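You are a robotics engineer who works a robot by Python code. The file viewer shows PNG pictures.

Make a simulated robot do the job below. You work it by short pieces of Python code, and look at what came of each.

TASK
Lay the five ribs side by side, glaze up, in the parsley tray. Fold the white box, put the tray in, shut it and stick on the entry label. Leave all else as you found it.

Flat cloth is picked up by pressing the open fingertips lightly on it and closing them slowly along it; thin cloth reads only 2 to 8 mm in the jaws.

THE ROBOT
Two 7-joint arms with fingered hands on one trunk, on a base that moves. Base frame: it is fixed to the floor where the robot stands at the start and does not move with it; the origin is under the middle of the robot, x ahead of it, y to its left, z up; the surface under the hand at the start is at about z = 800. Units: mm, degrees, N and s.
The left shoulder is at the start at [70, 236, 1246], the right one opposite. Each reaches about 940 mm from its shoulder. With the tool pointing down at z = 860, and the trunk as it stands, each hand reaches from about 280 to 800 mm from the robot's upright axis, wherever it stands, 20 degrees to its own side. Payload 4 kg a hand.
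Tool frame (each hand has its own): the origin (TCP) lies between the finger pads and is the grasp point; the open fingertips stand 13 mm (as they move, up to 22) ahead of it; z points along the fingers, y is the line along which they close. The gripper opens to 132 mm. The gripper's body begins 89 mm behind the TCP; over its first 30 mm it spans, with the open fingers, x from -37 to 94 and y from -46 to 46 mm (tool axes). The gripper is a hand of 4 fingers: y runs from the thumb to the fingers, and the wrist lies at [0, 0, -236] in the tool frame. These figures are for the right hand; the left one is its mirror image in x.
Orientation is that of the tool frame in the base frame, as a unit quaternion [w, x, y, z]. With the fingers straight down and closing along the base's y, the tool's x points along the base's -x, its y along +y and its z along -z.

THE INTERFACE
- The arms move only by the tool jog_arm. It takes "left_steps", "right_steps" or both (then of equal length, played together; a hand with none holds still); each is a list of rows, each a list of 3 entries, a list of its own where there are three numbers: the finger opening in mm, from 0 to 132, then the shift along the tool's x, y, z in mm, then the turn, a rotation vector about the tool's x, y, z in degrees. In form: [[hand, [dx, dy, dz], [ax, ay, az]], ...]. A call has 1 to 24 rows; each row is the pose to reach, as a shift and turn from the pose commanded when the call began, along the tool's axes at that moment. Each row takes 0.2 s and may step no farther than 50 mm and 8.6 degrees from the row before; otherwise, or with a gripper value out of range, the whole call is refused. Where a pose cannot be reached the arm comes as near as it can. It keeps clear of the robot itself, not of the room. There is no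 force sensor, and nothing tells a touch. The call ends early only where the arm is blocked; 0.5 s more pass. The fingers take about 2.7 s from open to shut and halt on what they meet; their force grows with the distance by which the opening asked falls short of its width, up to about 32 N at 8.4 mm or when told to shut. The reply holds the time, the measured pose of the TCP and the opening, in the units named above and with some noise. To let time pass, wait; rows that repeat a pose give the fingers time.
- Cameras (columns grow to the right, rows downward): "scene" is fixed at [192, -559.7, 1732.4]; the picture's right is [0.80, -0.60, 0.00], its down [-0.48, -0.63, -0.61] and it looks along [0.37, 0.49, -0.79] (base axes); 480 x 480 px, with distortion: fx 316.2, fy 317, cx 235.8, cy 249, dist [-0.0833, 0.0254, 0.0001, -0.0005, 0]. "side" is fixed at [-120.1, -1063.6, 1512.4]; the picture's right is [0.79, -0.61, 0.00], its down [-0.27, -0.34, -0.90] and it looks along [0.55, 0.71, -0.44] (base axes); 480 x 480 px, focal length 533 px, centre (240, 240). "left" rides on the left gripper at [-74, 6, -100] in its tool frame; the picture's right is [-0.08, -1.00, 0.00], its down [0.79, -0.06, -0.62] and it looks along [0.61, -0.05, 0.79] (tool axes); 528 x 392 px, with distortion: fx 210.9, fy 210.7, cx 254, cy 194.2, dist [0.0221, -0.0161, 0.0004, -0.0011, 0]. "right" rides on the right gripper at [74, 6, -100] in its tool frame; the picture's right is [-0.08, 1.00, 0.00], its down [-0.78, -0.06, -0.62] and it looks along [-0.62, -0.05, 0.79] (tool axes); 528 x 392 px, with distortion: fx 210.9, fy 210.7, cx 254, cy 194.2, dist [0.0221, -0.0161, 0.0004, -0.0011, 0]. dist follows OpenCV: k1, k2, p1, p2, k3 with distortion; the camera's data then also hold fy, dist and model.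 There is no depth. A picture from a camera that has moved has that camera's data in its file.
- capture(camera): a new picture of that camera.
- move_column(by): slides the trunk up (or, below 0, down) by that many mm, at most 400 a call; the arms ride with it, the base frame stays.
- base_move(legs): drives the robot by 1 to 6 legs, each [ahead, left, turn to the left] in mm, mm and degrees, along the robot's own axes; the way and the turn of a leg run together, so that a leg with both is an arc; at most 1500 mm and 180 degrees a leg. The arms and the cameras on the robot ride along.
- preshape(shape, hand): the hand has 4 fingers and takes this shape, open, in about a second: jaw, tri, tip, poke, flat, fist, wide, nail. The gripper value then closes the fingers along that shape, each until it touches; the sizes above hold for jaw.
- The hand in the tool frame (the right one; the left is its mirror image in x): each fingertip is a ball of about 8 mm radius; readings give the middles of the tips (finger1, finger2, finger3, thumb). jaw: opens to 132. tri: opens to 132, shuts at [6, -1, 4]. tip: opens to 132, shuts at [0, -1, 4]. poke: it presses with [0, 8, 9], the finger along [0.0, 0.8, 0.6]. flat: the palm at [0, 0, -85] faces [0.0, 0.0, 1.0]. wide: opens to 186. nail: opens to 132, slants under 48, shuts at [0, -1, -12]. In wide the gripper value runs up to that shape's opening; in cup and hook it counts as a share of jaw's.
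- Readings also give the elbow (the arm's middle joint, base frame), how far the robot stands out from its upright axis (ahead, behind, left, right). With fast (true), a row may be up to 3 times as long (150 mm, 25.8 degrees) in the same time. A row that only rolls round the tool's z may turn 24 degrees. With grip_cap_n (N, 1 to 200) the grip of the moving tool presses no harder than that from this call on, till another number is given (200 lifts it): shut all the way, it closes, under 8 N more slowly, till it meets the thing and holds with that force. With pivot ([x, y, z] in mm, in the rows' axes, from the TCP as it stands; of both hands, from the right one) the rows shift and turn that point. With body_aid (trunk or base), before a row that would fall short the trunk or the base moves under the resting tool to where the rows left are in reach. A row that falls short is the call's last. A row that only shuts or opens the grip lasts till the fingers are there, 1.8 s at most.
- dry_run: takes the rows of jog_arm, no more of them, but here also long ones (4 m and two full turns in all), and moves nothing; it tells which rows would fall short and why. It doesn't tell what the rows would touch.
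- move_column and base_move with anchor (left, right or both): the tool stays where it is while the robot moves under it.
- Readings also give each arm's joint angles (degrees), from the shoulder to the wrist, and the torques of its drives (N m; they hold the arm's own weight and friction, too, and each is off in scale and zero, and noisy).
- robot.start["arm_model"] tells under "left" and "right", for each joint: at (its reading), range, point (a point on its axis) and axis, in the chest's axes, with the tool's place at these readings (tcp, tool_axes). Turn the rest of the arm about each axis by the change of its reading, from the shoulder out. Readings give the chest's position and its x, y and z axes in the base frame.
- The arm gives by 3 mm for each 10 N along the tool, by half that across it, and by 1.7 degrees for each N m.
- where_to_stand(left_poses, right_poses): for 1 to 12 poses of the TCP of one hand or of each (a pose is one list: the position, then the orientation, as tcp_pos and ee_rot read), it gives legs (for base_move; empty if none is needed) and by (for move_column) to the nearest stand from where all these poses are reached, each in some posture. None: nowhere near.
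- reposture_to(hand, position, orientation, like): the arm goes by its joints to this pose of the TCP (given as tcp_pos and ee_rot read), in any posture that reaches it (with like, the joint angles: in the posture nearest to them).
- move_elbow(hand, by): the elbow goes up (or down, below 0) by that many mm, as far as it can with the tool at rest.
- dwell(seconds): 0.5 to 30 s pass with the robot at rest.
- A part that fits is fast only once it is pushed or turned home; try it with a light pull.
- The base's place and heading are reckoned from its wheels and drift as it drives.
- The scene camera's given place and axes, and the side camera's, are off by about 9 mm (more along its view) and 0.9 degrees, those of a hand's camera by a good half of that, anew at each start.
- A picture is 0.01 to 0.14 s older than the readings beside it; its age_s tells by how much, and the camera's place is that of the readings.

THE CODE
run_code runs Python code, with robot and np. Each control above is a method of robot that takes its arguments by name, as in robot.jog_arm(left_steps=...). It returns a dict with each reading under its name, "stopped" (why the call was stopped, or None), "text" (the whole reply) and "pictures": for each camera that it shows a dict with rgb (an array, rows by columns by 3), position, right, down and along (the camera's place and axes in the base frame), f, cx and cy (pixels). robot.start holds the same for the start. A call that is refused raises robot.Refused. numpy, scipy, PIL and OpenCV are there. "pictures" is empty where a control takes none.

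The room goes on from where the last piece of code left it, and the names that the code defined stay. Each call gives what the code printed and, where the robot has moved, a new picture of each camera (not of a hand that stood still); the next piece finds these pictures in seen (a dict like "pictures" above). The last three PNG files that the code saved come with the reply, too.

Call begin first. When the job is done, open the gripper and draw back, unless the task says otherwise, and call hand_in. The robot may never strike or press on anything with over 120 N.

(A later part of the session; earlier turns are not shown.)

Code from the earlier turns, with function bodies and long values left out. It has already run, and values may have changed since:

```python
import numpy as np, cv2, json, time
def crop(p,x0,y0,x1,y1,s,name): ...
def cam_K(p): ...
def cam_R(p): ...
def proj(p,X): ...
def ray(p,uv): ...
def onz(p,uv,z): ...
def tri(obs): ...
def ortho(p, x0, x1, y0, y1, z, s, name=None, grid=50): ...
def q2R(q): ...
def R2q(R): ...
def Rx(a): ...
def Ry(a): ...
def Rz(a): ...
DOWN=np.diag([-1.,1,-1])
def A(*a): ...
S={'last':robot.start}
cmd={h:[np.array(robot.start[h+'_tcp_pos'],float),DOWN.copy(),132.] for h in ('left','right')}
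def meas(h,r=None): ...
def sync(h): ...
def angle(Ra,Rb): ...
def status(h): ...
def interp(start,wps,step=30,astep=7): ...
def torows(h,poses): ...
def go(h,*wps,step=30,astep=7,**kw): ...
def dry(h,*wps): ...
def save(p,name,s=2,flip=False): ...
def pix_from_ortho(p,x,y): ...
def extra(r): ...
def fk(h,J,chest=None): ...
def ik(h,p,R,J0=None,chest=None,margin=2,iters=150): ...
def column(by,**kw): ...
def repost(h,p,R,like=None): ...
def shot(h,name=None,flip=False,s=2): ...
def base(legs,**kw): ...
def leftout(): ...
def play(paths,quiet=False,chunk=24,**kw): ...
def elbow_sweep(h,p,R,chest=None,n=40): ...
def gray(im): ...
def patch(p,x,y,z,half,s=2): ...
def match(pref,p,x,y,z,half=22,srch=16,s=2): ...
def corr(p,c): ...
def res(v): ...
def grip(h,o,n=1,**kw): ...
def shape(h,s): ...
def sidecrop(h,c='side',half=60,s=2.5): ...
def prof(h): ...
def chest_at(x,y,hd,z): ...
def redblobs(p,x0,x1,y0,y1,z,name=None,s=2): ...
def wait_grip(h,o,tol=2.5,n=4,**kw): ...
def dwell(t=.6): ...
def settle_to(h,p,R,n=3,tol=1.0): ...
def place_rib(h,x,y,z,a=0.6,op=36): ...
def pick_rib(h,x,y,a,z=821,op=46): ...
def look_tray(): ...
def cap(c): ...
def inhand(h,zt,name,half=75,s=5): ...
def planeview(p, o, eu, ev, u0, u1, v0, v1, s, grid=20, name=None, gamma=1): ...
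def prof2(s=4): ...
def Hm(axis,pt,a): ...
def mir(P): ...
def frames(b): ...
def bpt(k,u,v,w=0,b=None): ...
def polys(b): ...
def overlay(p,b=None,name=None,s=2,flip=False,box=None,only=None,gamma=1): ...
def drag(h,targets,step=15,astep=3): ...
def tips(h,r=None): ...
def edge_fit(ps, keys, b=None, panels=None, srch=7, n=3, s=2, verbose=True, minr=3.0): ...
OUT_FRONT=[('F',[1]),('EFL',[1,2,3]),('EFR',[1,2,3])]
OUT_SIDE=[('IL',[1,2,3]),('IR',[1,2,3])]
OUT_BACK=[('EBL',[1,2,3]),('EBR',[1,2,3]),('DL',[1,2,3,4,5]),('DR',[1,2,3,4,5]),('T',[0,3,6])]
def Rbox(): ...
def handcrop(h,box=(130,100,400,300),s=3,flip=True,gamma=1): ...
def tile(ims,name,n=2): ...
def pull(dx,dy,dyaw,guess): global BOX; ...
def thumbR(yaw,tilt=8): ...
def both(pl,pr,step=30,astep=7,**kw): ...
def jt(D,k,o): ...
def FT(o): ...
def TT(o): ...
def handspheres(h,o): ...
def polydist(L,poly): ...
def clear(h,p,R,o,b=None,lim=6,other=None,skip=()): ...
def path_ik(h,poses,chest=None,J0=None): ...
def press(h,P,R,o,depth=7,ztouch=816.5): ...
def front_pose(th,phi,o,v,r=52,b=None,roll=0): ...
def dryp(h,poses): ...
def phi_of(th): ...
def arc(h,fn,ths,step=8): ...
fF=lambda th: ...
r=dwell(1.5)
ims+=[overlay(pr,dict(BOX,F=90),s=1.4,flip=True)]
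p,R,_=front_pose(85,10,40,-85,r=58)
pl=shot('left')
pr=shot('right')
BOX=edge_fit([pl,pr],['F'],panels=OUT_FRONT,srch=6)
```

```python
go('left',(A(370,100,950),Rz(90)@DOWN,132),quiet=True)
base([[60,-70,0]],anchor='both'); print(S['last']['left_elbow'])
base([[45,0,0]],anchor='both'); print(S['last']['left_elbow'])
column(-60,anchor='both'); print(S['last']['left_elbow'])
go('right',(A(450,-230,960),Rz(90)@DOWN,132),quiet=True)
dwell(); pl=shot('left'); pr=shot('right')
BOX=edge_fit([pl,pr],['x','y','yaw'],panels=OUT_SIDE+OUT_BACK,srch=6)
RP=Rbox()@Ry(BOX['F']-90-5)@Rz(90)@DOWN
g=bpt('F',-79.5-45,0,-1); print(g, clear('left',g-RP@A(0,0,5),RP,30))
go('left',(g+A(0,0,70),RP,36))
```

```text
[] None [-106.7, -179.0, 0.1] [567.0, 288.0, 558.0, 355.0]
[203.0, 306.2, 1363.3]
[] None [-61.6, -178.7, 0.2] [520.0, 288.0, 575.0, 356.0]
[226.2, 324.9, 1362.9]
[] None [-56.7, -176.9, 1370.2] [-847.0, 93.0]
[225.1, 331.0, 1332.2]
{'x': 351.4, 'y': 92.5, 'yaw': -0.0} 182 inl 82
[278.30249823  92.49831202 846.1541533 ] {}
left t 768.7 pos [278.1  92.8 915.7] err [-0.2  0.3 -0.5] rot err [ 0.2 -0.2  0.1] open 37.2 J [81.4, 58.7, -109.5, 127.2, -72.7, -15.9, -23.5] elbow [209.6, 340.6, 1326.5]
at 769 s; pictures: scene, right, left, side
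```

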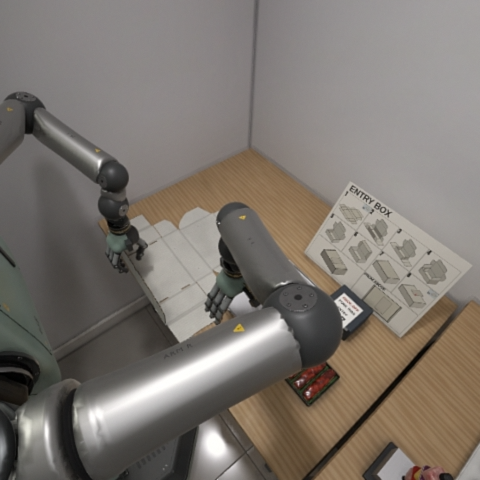

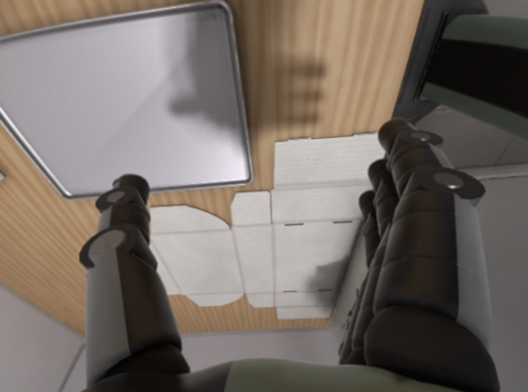

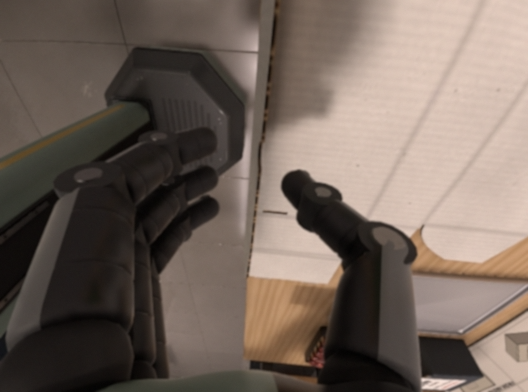

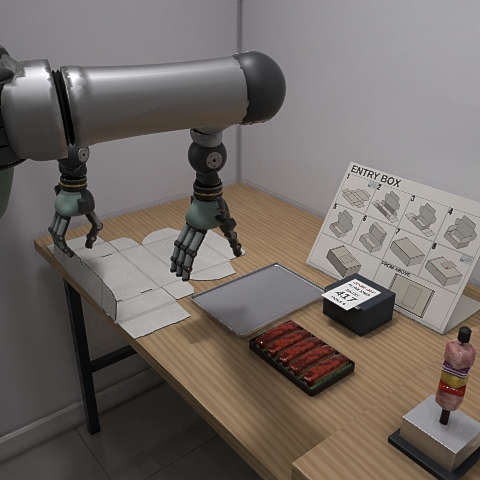

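```python
go('left',(g-RP@A(0,0,5),RP),step=12,quiet=True); dwell()
r=grip('left',0,6,grip_cap_n=10); dwell(); print(r['left_opening'],r['left_fingertips'])
ims=[handcrop('left',(0,0,528,392),1.4)]
go('left',(cmd['left'][0]+A(-55,0,0.5),None),step=8); dwell(); BOX['x']-=55
pr=shot('right'); BOX=edge_fit([pr],['x','y','yaw'],panels=OUT_SIDE+OUT_BACK,srch=6)
tile(ims+[overlay(pr,s=1.4,flip=True)[:549,:739]],'a.png') if False else overlay(pr,name='a.png',flip=True)
print(S['last']['left_fingertips'])
```

```text
0.0 [[-22.9, 6.7, 4.9], [-0.6, 6.8, 4.6], [23.4, 7.0, 5.2], [0.0, -9.3, 3.9]]
left t 776.7 pos [223.4  92.  852.5] err [-0.3 -0.5  0.9] rot err [ 0.1 -0.2  0. ] open 0.0 J [70.3, 58.9, -113.8, 126.0, -63.3, -27.8, -27.8] elbow [195.1, 343.3, 1288.7]
{'x': 304.4, 'y': 95.6, 'yaw': 1.5} 127 inl 99
[[-22.9, 7.8, 4.9], [-0.6, 6.8, 4.6], [23.4, 7.0, 5.2], [0.4, -9.3, 2.8]]
at 777 s; pictures: scene, left, side, a.png
```

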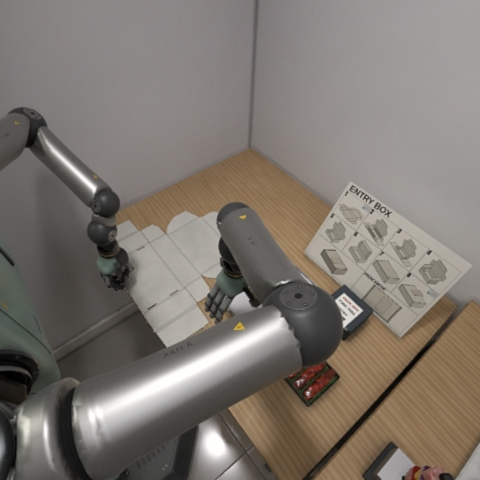

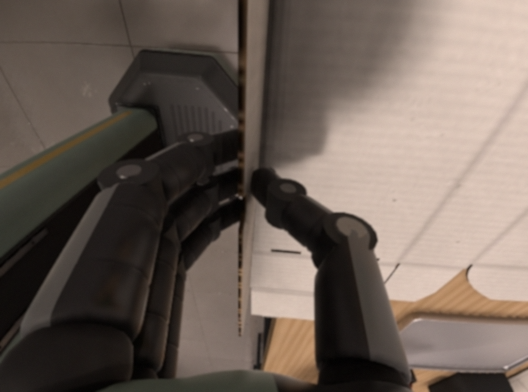

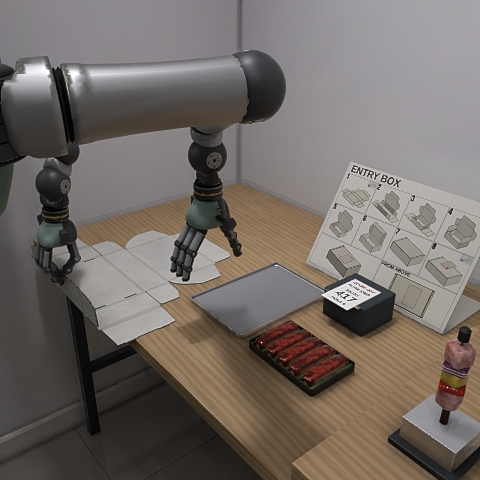

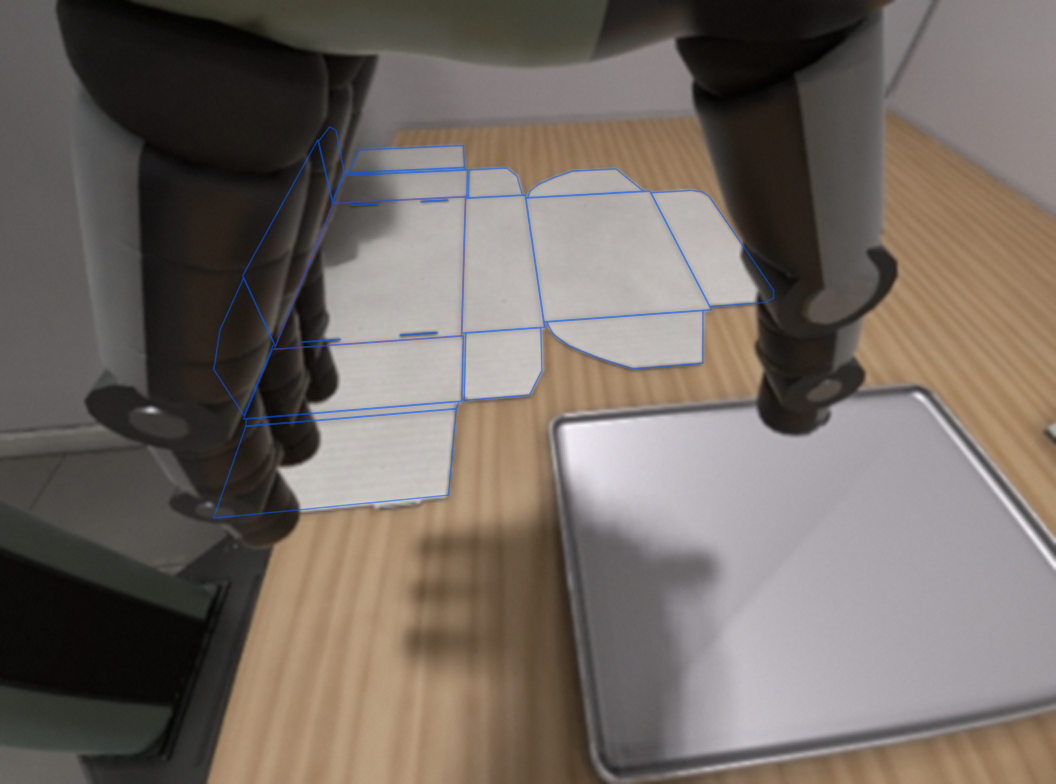

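```python
EDGE=A(277.5,0,800)
pL0,RL0=cmd['left'][0].copy()+A(4,0,0),cmd['left'][1].copy()
def seesaw(a,k=.6): return (EDGE+Ry(-a)@(pL0-EDGE),Ry(-a*k)@RL0)
go('left',*[seesaw(a) for a in (0,5,10,15,20,25)],step=5,astep=3); dwell(1.5)
def tipped(b,a):
    c=EDGE+Ry(-a)@(A(b['x'],b['y'],b['z'])-EDGE); return dict(b,x=c[0],z=c[2],pitch=-a)
pr=shot('right'); ps=cap('side'); b=tipped(BOX,25); b.update(B=-12,L=-5)
overlay(pr,b,name='a.png',flip=True); overlay(ps,b,name='b.png',s=4,box=(10,170,260,360))
```

```text
left t 780.4 pos [209.6  90.7 825.6] err [-0.9 -1.8 -0.2] rot err [ 0.2 -0.1  0.1] open 0.0 J [61.1, 65.2, -119.9, 130.7, -37.2, -51.5, -46.3] elbow [151.0, 361.0, 1271.1]
at 782 s; pictures: scene, left, side, a.png, b.png
```

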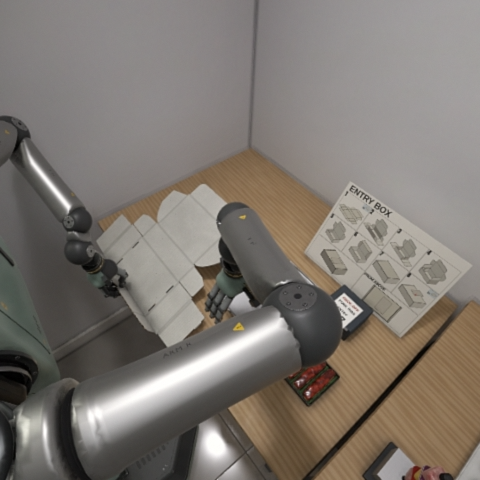

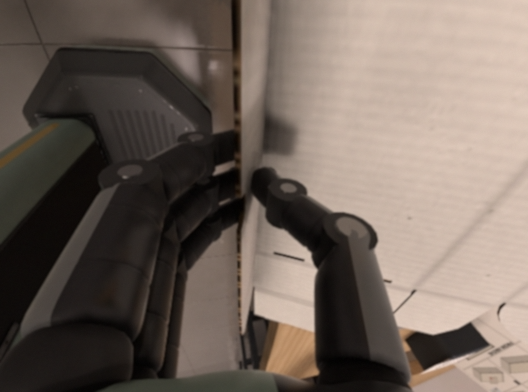

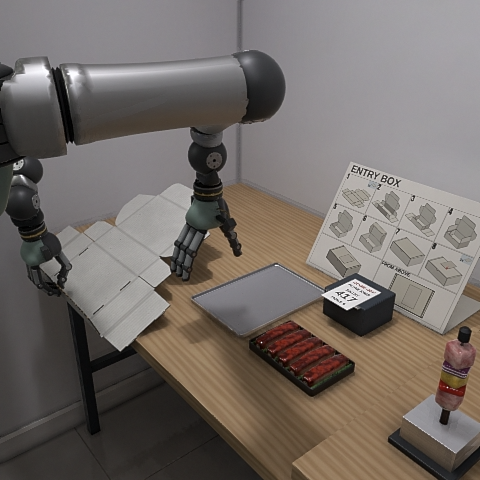

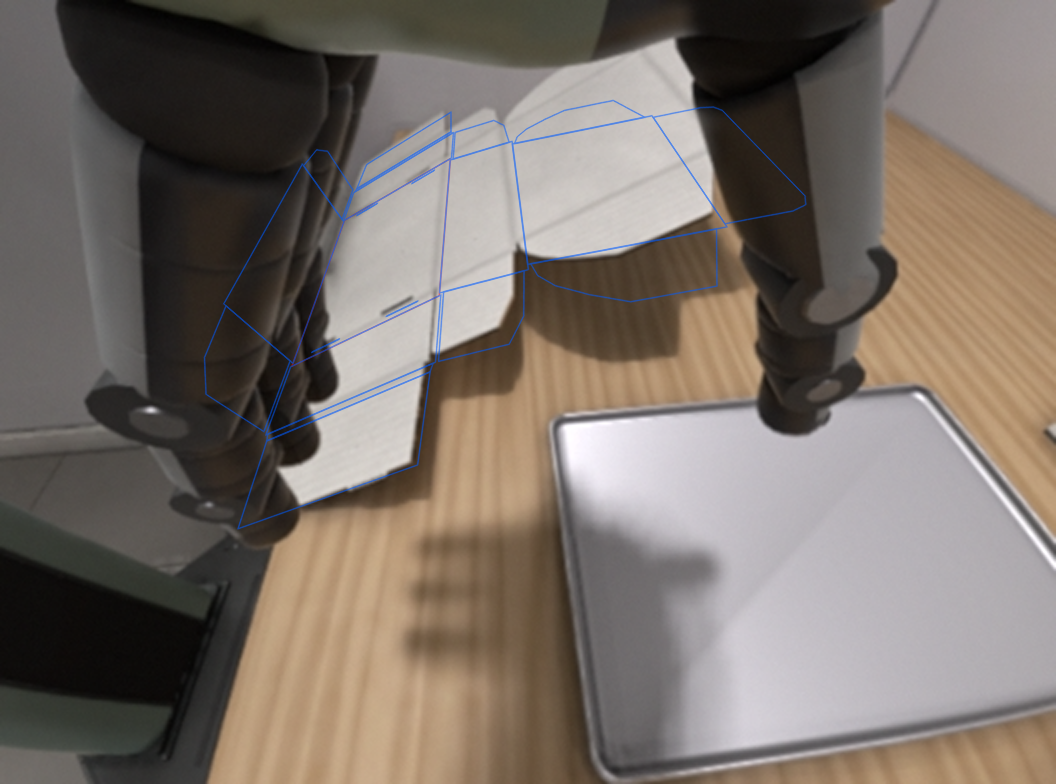

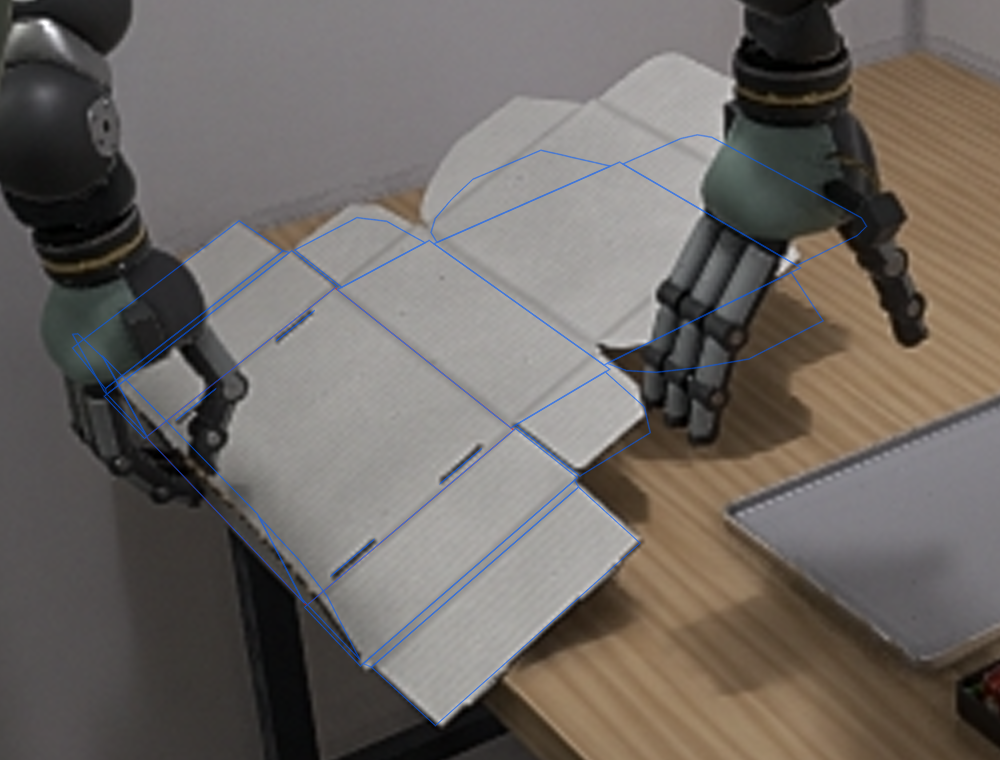

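```python
b=tipped(BOX,25); b.update(B=-2,L=-1,F=98)
pss=cap('scene')
b=edge_fit([pr,ps,pss],['x','y','z','yaw','pitch','B','L'],b,panels=OUT_SIDE+OUT_BACK,srch=6)
overlay(pr,b,name='a.png',flip=True)
def lid_pose(bb,o=50,u=240,v=-128,tilt=70,rot=None,gap=0):
    T=frames(bb)['L']; n=T[:3,2]; c=(T@A(u,v,-2-8.7-gap,1))[:3]
    ang=np.degrees(np.arctan2(T[2,0],(Rz(bb['yaw'])[:,0]@T[:3,0]))) if rot is None else rot
    R=Rz(bb['yaw'])@Ry(-ang)@Rx(tilt)@DOWN
    return c-R@TT(o),R
p,R=lid_pose(b,gap=8); print(p.round(0),clear('right',p,R,50,b,lim=12,other=cmd['left']))
p0=p+A(0,-85,0); print(clear('right',p0,R,50,b,lim=12))
dryp('right',[(A(480,-220,960),Rx(30)@Rz(40)@DOWN),(p0,R),(p,R)])
for bb in [dict(BOX,x=365,B=B,L=B*.15) for B in (15,30,60,85)]:
    p,R=lid_pose(bb); J,e,pts=ik('right',p,R,[60,20,-90,90,-30,0,40]); print(bb['B'],p.round(0),J.round(0),round(e,3),pts[3].round(0),clear('right',p,R,50,bb))
```

```text
{'x': 299.0, 'y': 91.8, 'z': 816.0, 'yaw': 1.9, 'pitch': -26.9, 'B': -2.3, 'L': -2.1} 326 inl 204
[515. -21. 930.] {'DR': ('thprox', 4.1)}
{}
every row is in reach
15 [595. -18. 869.] [  55.   -5. -103.   18.    0.   52.   41.] 0.087 [ 277. -316. 1167.] {'DR': ('thdist', -1.0)}
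30 [570. -19. 907.] [ 54.   8. -91.  45.  -8.  35.  14.] 0.0 [ 291. -430. 1165.] {'DR': ('thdist', -1.0)}
60 [494. -21. 955.] [ 50.  23. -97.  77.  13.  18. -15.] 0.0 [ 261. -515. 1153.] {'DR': ('thdist', -1.0)}
85 [419. -23. 958.] [  45.   24. -106.   83.   32.   19.  -44.] 0.0 [ 236. -524. 1131.] {'DR': ('thdist', -1.0)}
at 782 s; pictures: scene, side, a.png
```

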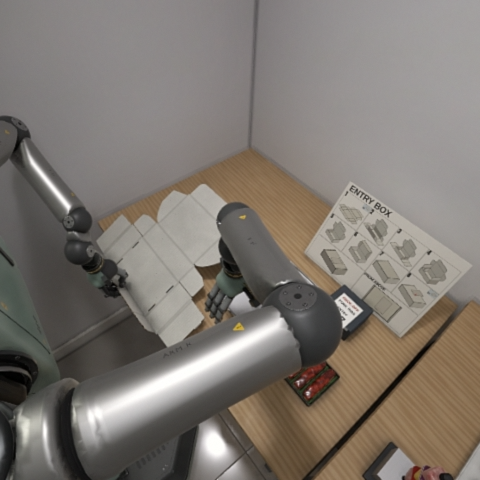

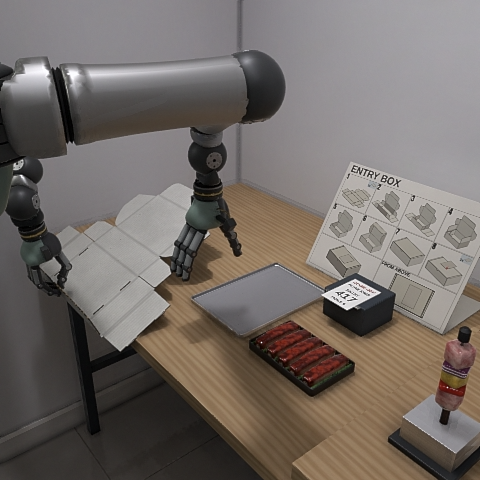

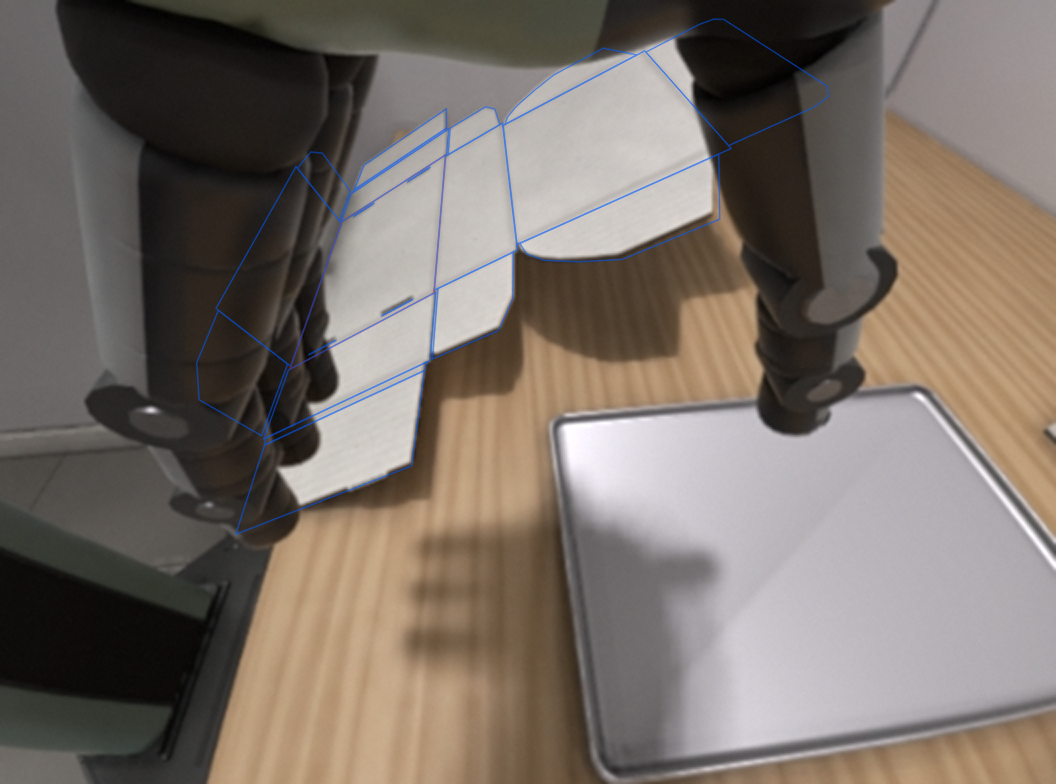

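```python
BT=b
go('right',(A(450,-400,1000),Rz(70)@DOWN,132),quiet=True)
up=Ry(-25)@A(1,0,0)
p1=cmd['left'][0]+up*15+A(1,-80,0); p2=p1+A(1.5,-85,0)+up*0
dryp('left',[(p1,cmd['left'][1]),(p2,cmd['left'][1])])
go('left',(p1,None),(p2,None),step=8); dwell()
BT['y']-=165; BT['x']+=16; BT['z']+=6
ps=cap('side'); pr=shot('right')
BT=edge_fit([pr,ps,cap('scene')],['x','y','z','yaw','pitch'],BT,panels=OUT_SIDE+OUT_BACK,srch=8)
overlay(pr,BT,name='a.png',flip=True); overlay(ps,BT,name='b.png',s=4,box=(30,170,280,400))
```

```text
every row is in reach
left t 789.8 pos [226.3 -74.1 833.3] err [-0.3 -1.6  1.2] rot err [-0.  -0.2  0.2] open 0.0 J [67.1, 22.3, -118.5, 124.4, -73.4, -48.9, 13.0] elbow [310.2, 166.7, 1221.3]
{'x': 305.5, 'y': -67.7, 'z': 822.5, 'yaw': 6.1, 'pitch': -22.8} 330 inl 163
at 790 s; pictures: scene, right, left, side, a.png, b.png
```

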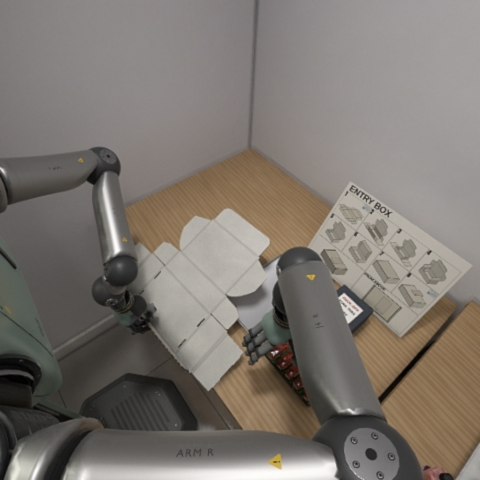

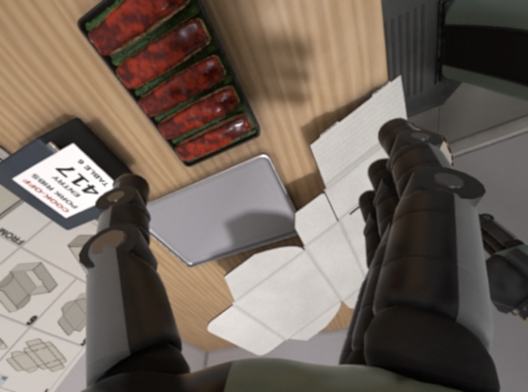

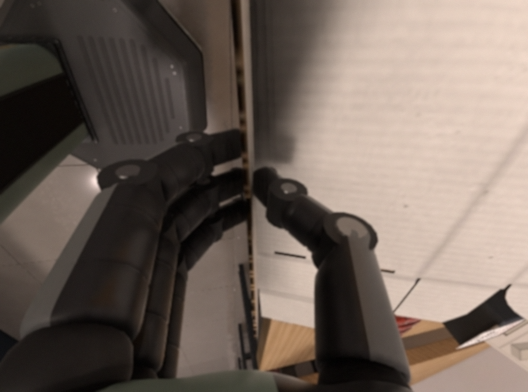

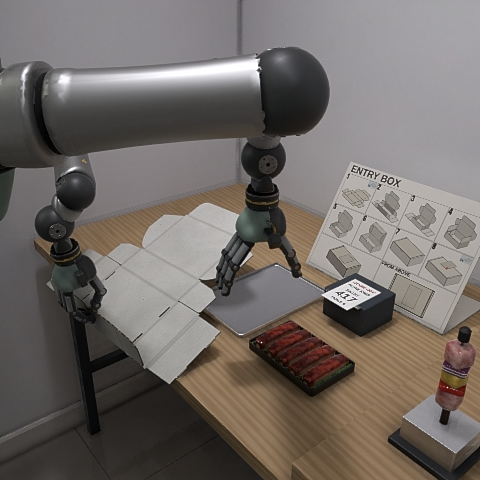

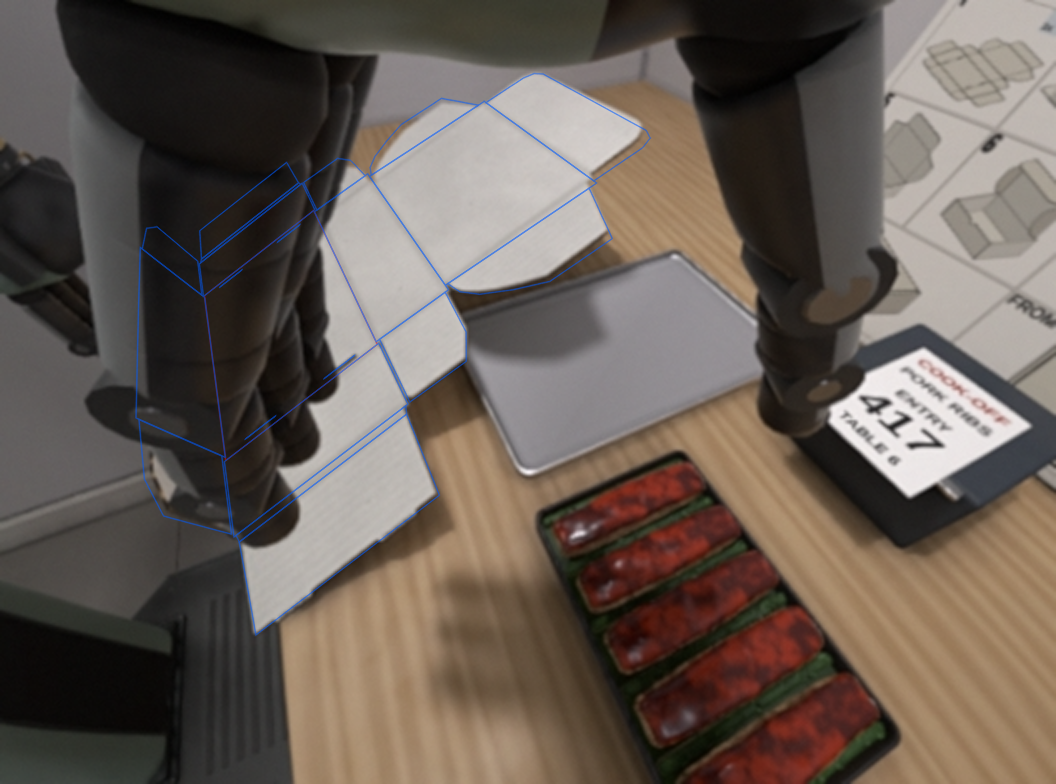

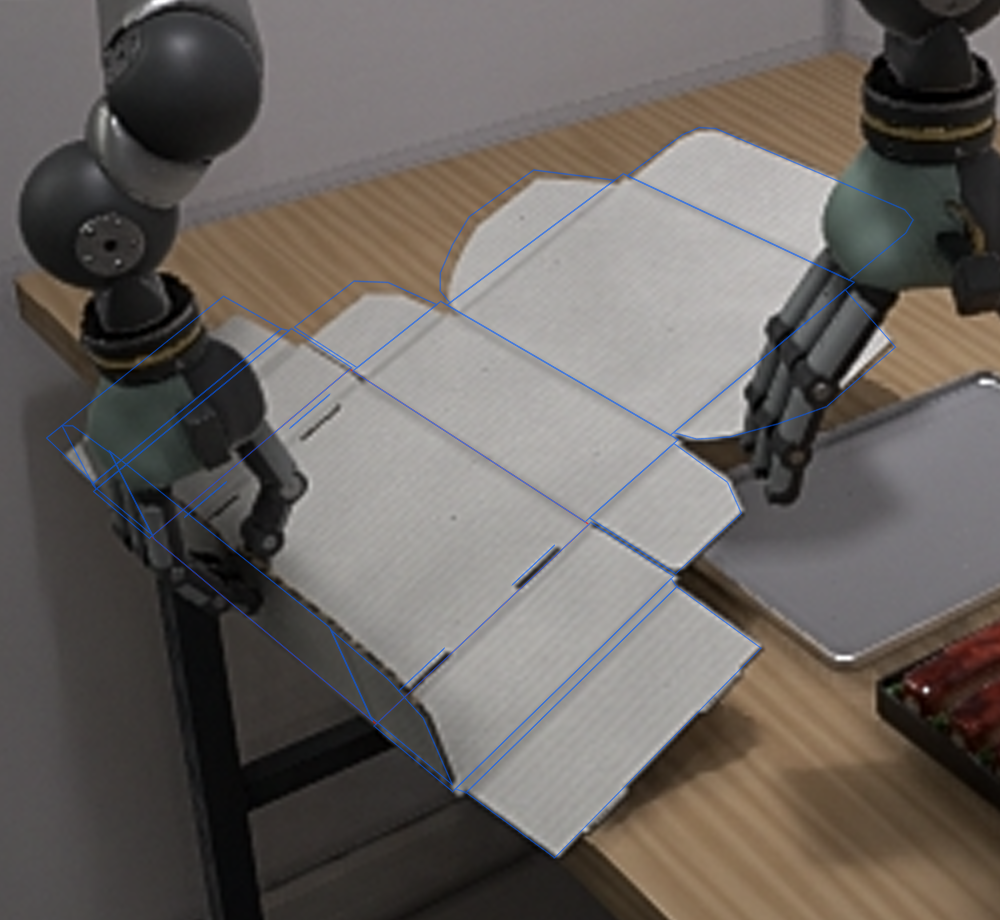

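```python
BT=edge_fit([pr,ps,cap('scene')],['x','y','z','yaw','pitch','roll','B','L'],BT,panels=OUT_SIDE+OUT_BACK,srch=6)
p,R=lid_pose(BT,gap=10); p0=p+A(0,-85,0)
print(p.round(0),clear('right',p,R,50,BT,lim=12,other=cmd['left']),clear('right',p0,R,50,BT,lim=12))
w1=(A(480,-380,990),Rx(30)@Rz(35)@DOWN)
dryp('right',[w1,(p0,R),(p,R)])
go('right',w1+(60,),(p0,R,60)); dwell(); shot('right','a.png',True)
```

```text
{'x': 308.8, 'y': -68.5, 'z': 815.7, 'yaw': 6.2, 'pitch': -23.8, 'roll': -2.1, 'B': -0.5, 'L': -3.8} 343 inl 238
[ 536. -165.  923.] {'DR': ('thprox', 7.2)} {}
every row is in reach
right t 793.6 pos [ 535.4 -251.1  923. ] err [-1.  -1.2  0.1] rot err [0.1 0.3 0.1] open 60.0 J [57.8, 35.3, -88.3, 59.1, -28.3, 52.1, 13.4] elbow [262.9, -587.4, 1201.7]
at 794 s; pictures: scene, right, side, a.png
```

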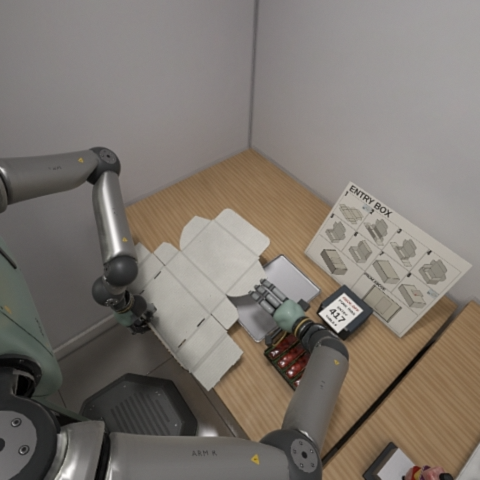

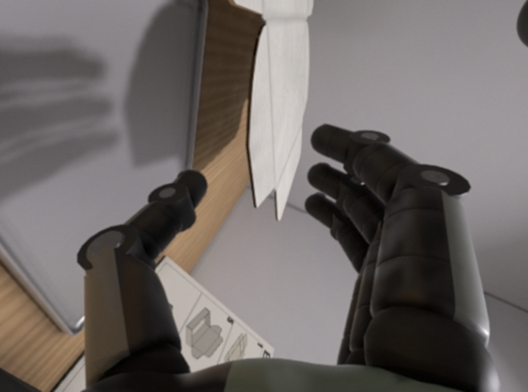

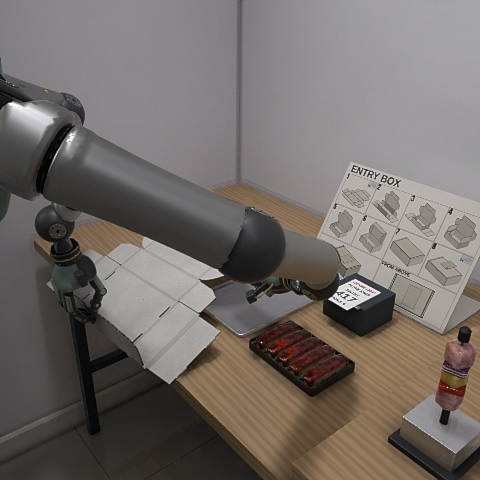

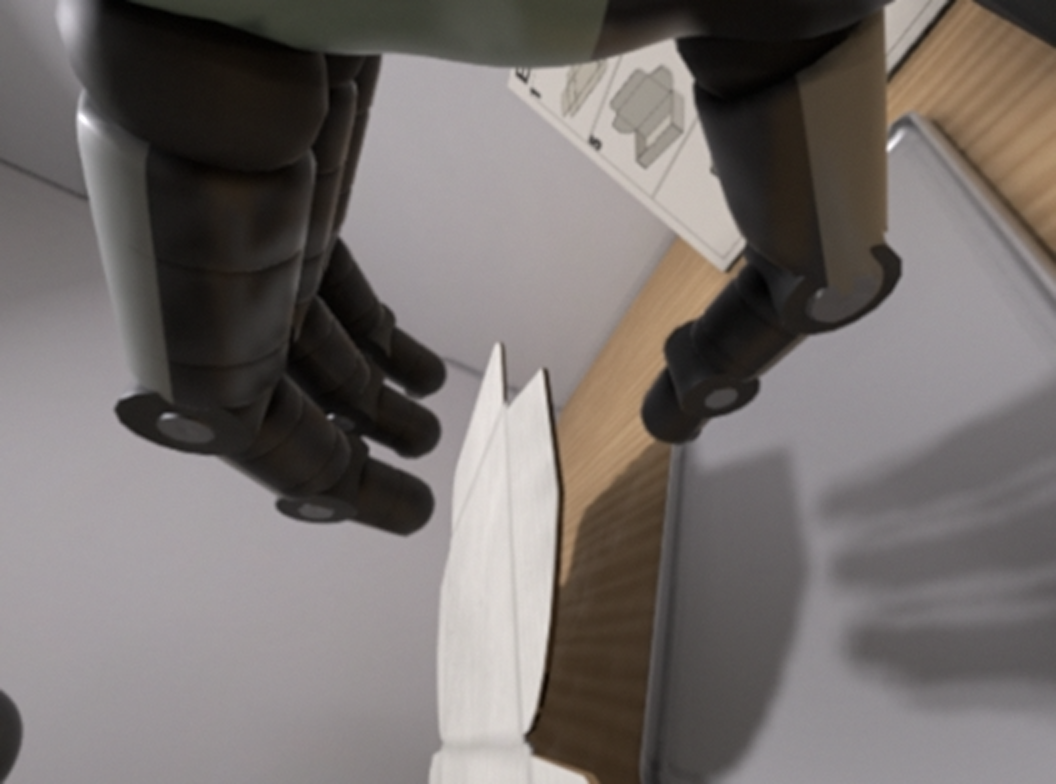

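```python
go('right',(p,R,50),step=12,quiet=True); p,R=lid_pose(BT,gap=0); go('right',(p,R),step=4,quiet=True); dwell()
ims=[handcrop('right',(0,0,528,392),1.4)]
fc=A(288,-72,803); BN=dict(BT,yaw=1.,pitch=-20.,roll=0.); c=fc+Rz(1)@Ry(-20)@A(79.5,0,0); BN.update(x=c[0],y=c[1],z=c[2])
M=frames(BN)['base']@np.linalg.inv(frames(BT)['base'])
pl_=(M@np.r_[cmd['left'][0],1])[:3]; Rl_=Rz(1)@Ry(-8)@Rz(90)@DOWN
p,R=lid_pose(BN); print(pl_,p)
dryp('right',[(p,R)]); dryp('left',[(pl_,Rl_)])
both((cmd['left'][0]+(pl_-cmd['left'][0])*.5+A(0,0,6),),(cmd['right'][0]+(p-cmd['right'][0])*.5+A(0,0,4),),step=6,quiet=True)
both((pl_,Rl_),(p,R),step=5,astep=2); dwell(1)
ps=cap('side'); pss=cap('scene')
BN=edge_fit([ps,pss],['x','y','z','yaw','pitch','roll','B','L'],BN,panels=OUT_SIDE+OUT_BACK,srch=7)
overlay(pss,BN,name='b.png',s=4,box=(90,170,330,410)); ims.append(handcrop('right',(0,0,528,392),1.4)); tile(ims,'a.png')
```

```text
[281.75204271 -69.07174548 852.09966352] [ 586.14037012 -186.32462135  927.98915884]
every row is in reach
every row is in reach
left t 801.9 pos [281.6 -70.3 853.8] err [-0.2 -1.2  1.7] rot err [ 0.3 -0.2  0.1] open 0.0 J [72.1, 26.6, -113.0, 120.9, -71.8, -37.9, 4.0] elbow [311.6, 188.3, 1254.2]
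right t 801.9 pos [ 584.8 -188.6  928.8] err [-1.3 -2.3  0.8] rot err [ 0.  -0.1 -0.3] open 49.5 J [58.8, 25.9, -86.3, 51.6, -26.0, 47.1, 22.0] elbow [291.0, -536.8, 1197.5]
{'x': 366.9, 'y': -71.1, 'z': 827.6, 'yaw': 0.7, 'pitch': -18.3, 'roll': -0.3, 'B': 4.2, 'L': -6.0} 213 inl 161
at 803 s; pictures: scene, right, left, side, b.png, a.png
```

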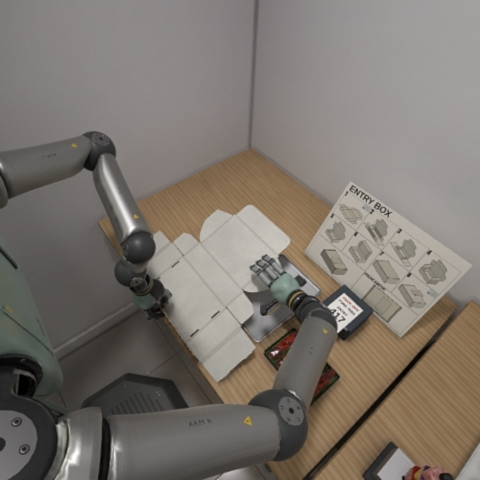

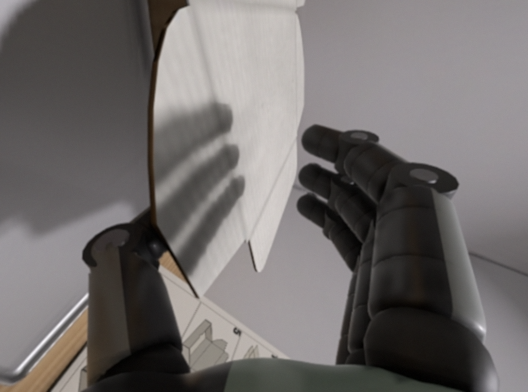

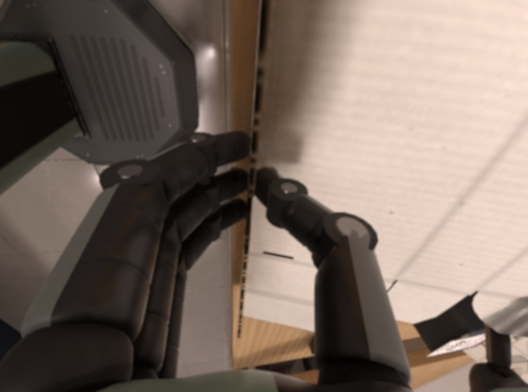

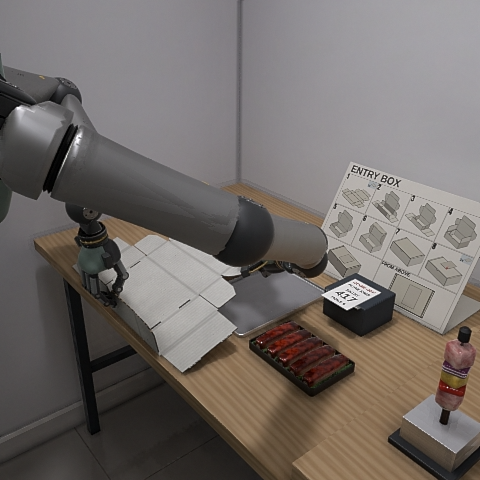

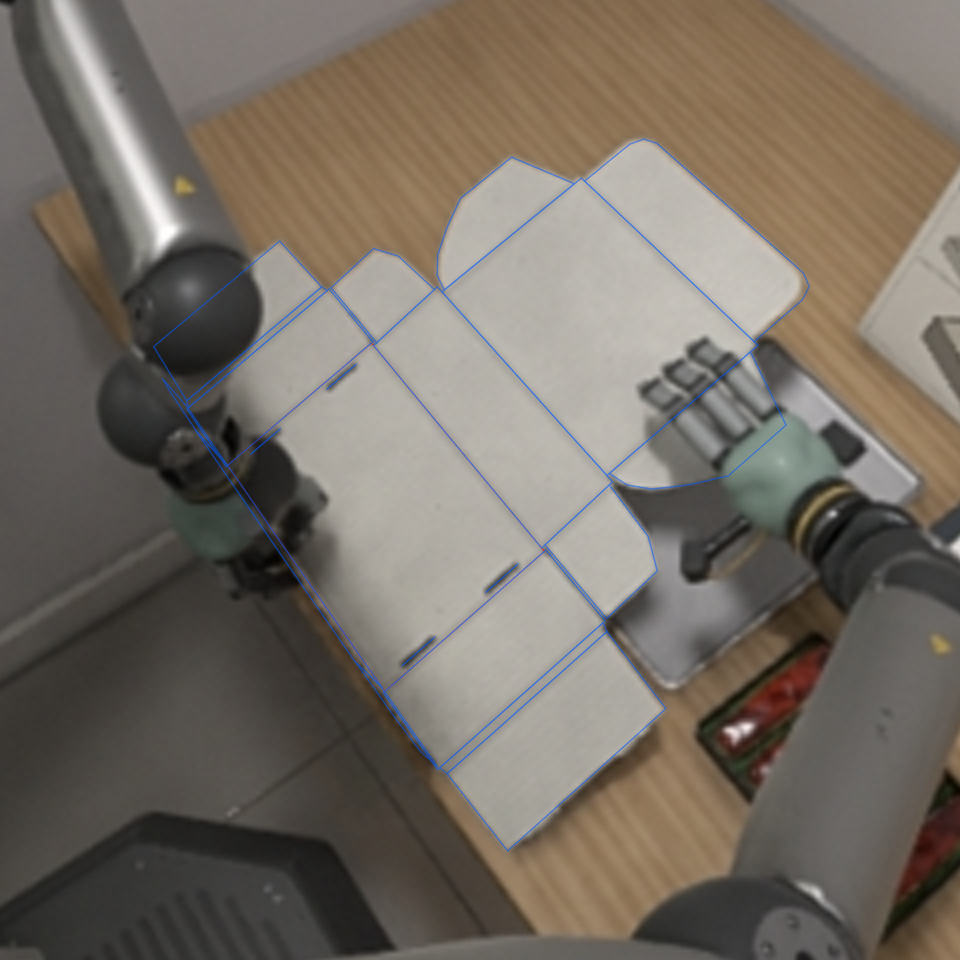

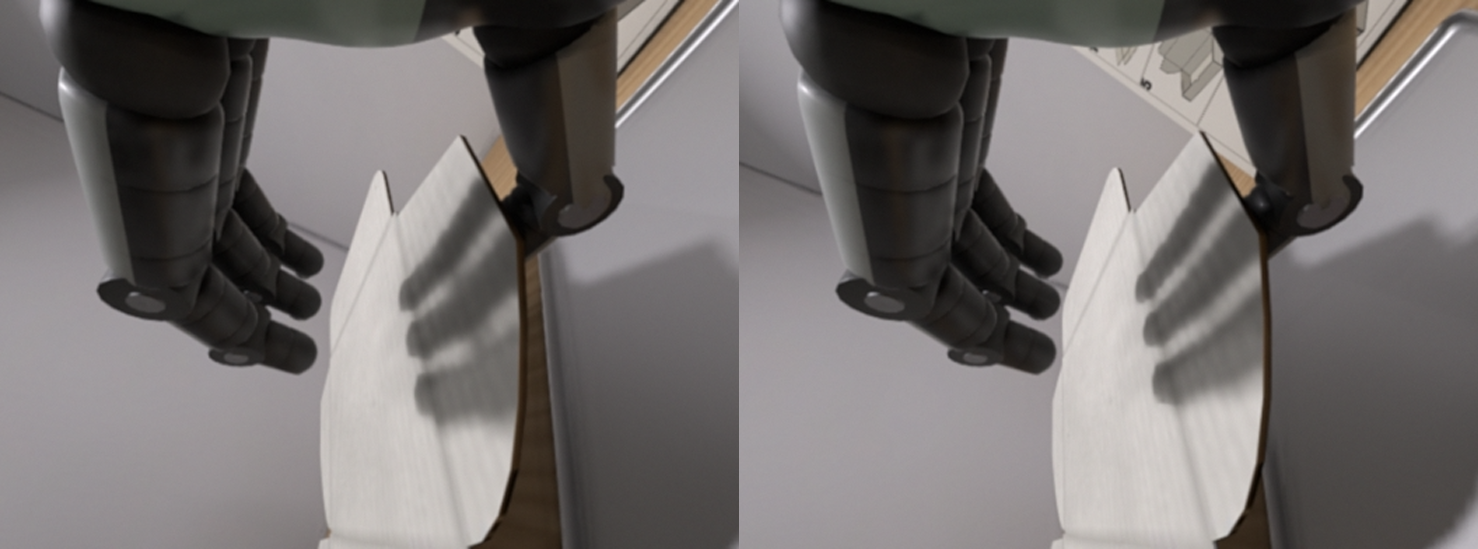

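```python
go('left',(cmd['left'][0]+A(-3,0,-1),None),step=2,quiet=True)
wait_grip('left',44); go('left',(cmd['left'][0]+A(0,0,60),None),step=10,quiet=True); dwell()
pss=cap('scene'); BN=edge_fit([cap('side'),pss],['x','y','z','yaw','pitch','roll','B','L'],BN,panels=OUT_SIDE+OUT_BACK,srch=6)
fc=bpt('base',-79.5,0,0,BN); print(fc)
BOX.update(x=fc[0]+79.5,y=fc[1]+1,z=802,yaw=BN['yaw'],pitch=0,roll=0,B=38,L=5)
RL=Rbox()@Rz(180)@DOWN; P=bpt('base',-5,15); P[2]=925
go('left',(cmd['left'][0]+A(20,0,20),Rz(100)@DOWN),(P,RL,70)); dwell(); shot('left','a.png',True)
```

```text
{'x': 362.7, 'y': -69.5, 'z': 827.6, 'yaw': 0.7, 'pitch': -18.1, 'roll': -0.3, 'B': 2.5, 'L': -3.3} 204 inl 165
[287.14822017 -70.44448825 802.85562702]
left t 811.7 pos [360.9 -55.1 925.5] err [-0.6 -0.6  0.5] rot err [ 0.  -0.2  0.3] open 69.3 J [86.3, 30.4, -109.7, 113.7, -71.2, -11.8, 82.8] elbow [321.9, 211.6, 1334.3]
at 812 s; pictures: scene, left, side, a.png
```

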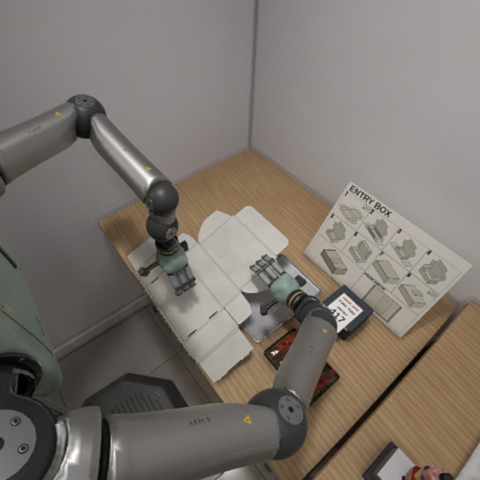

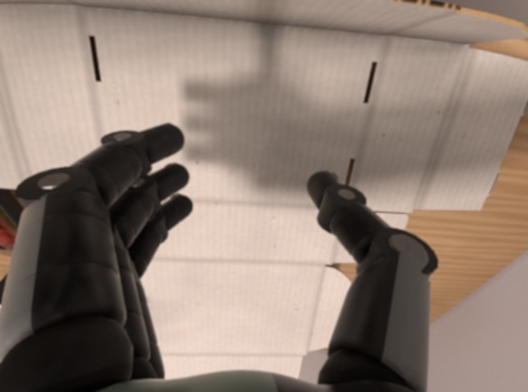

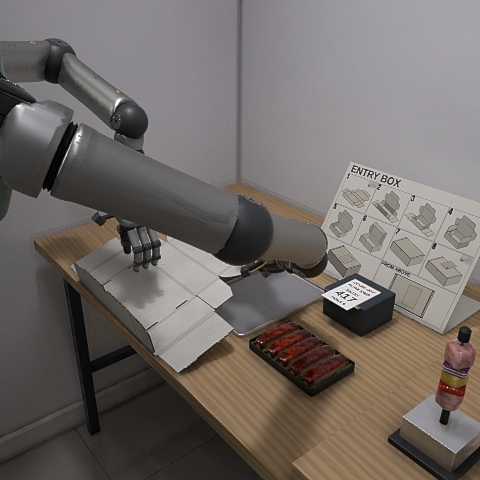

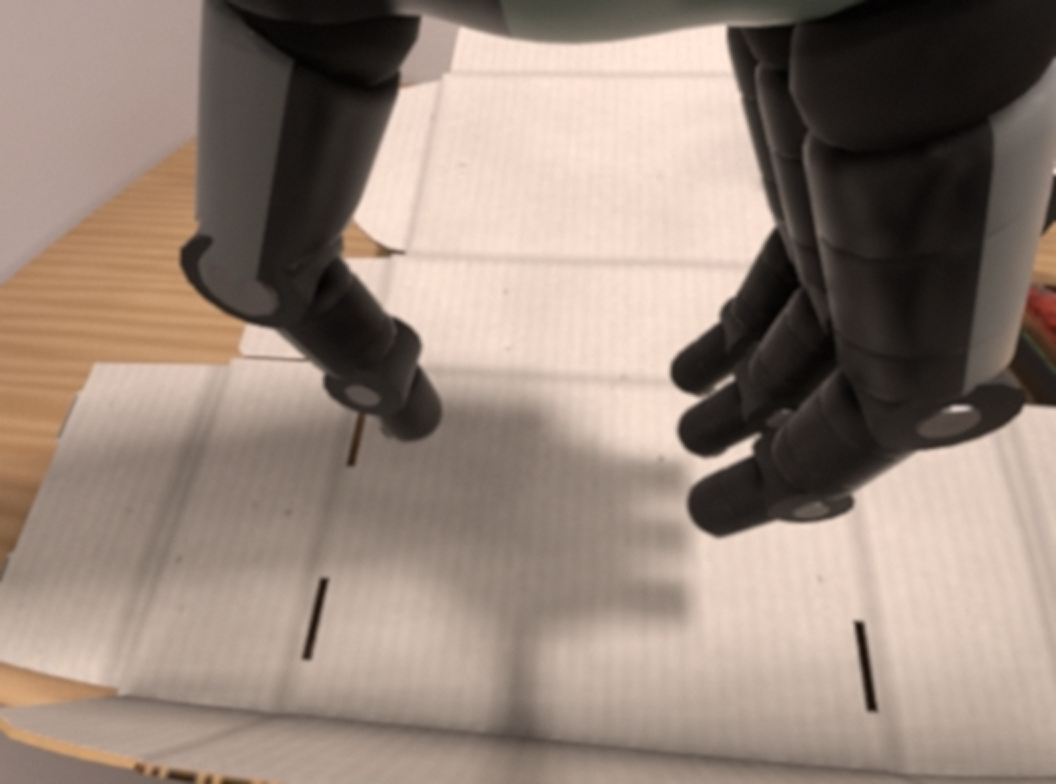

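```python
dwell(); t0=S['last']['left_joint torques'][0]; tr0=np.array(S['last']['right_joint torques'])
P[2]=856; go('left',(P,RL),step=15,quiet=True)
P[2]=826; go('left',(P,RL),step=4,quiet=True); r=dwell(); print(r['left_joint torques'][0]-t0,np.array(r['right_joint torques'])-tr0,r['right_fingertips'][3])
P[2]=810; go('left',(P,RL),step=3,quiet=True); r=dwell(); print(r['left_joint torques'][0]-t0,meas('left')[0],r['right_fingertips'][3])
ps=cap('side'); pss=cap('scene'); pl=shot('left')
BOX=edge_fit([ps,pss],['x','y','yaw'],panels=OUT_SIDE,srch=6)
BOX=edge_fit([ps,pss,pl],['B','L'],panels=OUT_BACK,srch=8)
overlay(pss,name='b.png',s=4,box=(90,170,330,410)); overlay(pl,name='a.png',flip=True)
```

```text
-2.91 [ 1.18 -0.4   1.32  1.12  0.2   0.39 -0.05] [-0.3, -36.1, 4.4]
-6.219999999999999 [362.3 -55.7 818.9] [0.3, -33.7, 3.0]
{'x': 355.6, 'y': -67.3, 'yaw': 2.0} 108 inl 76
{'B': 25.6, 'L': 6.2} 139 inl 40
at 819 s; pictures: scene, left, side, b.png, a.png
```

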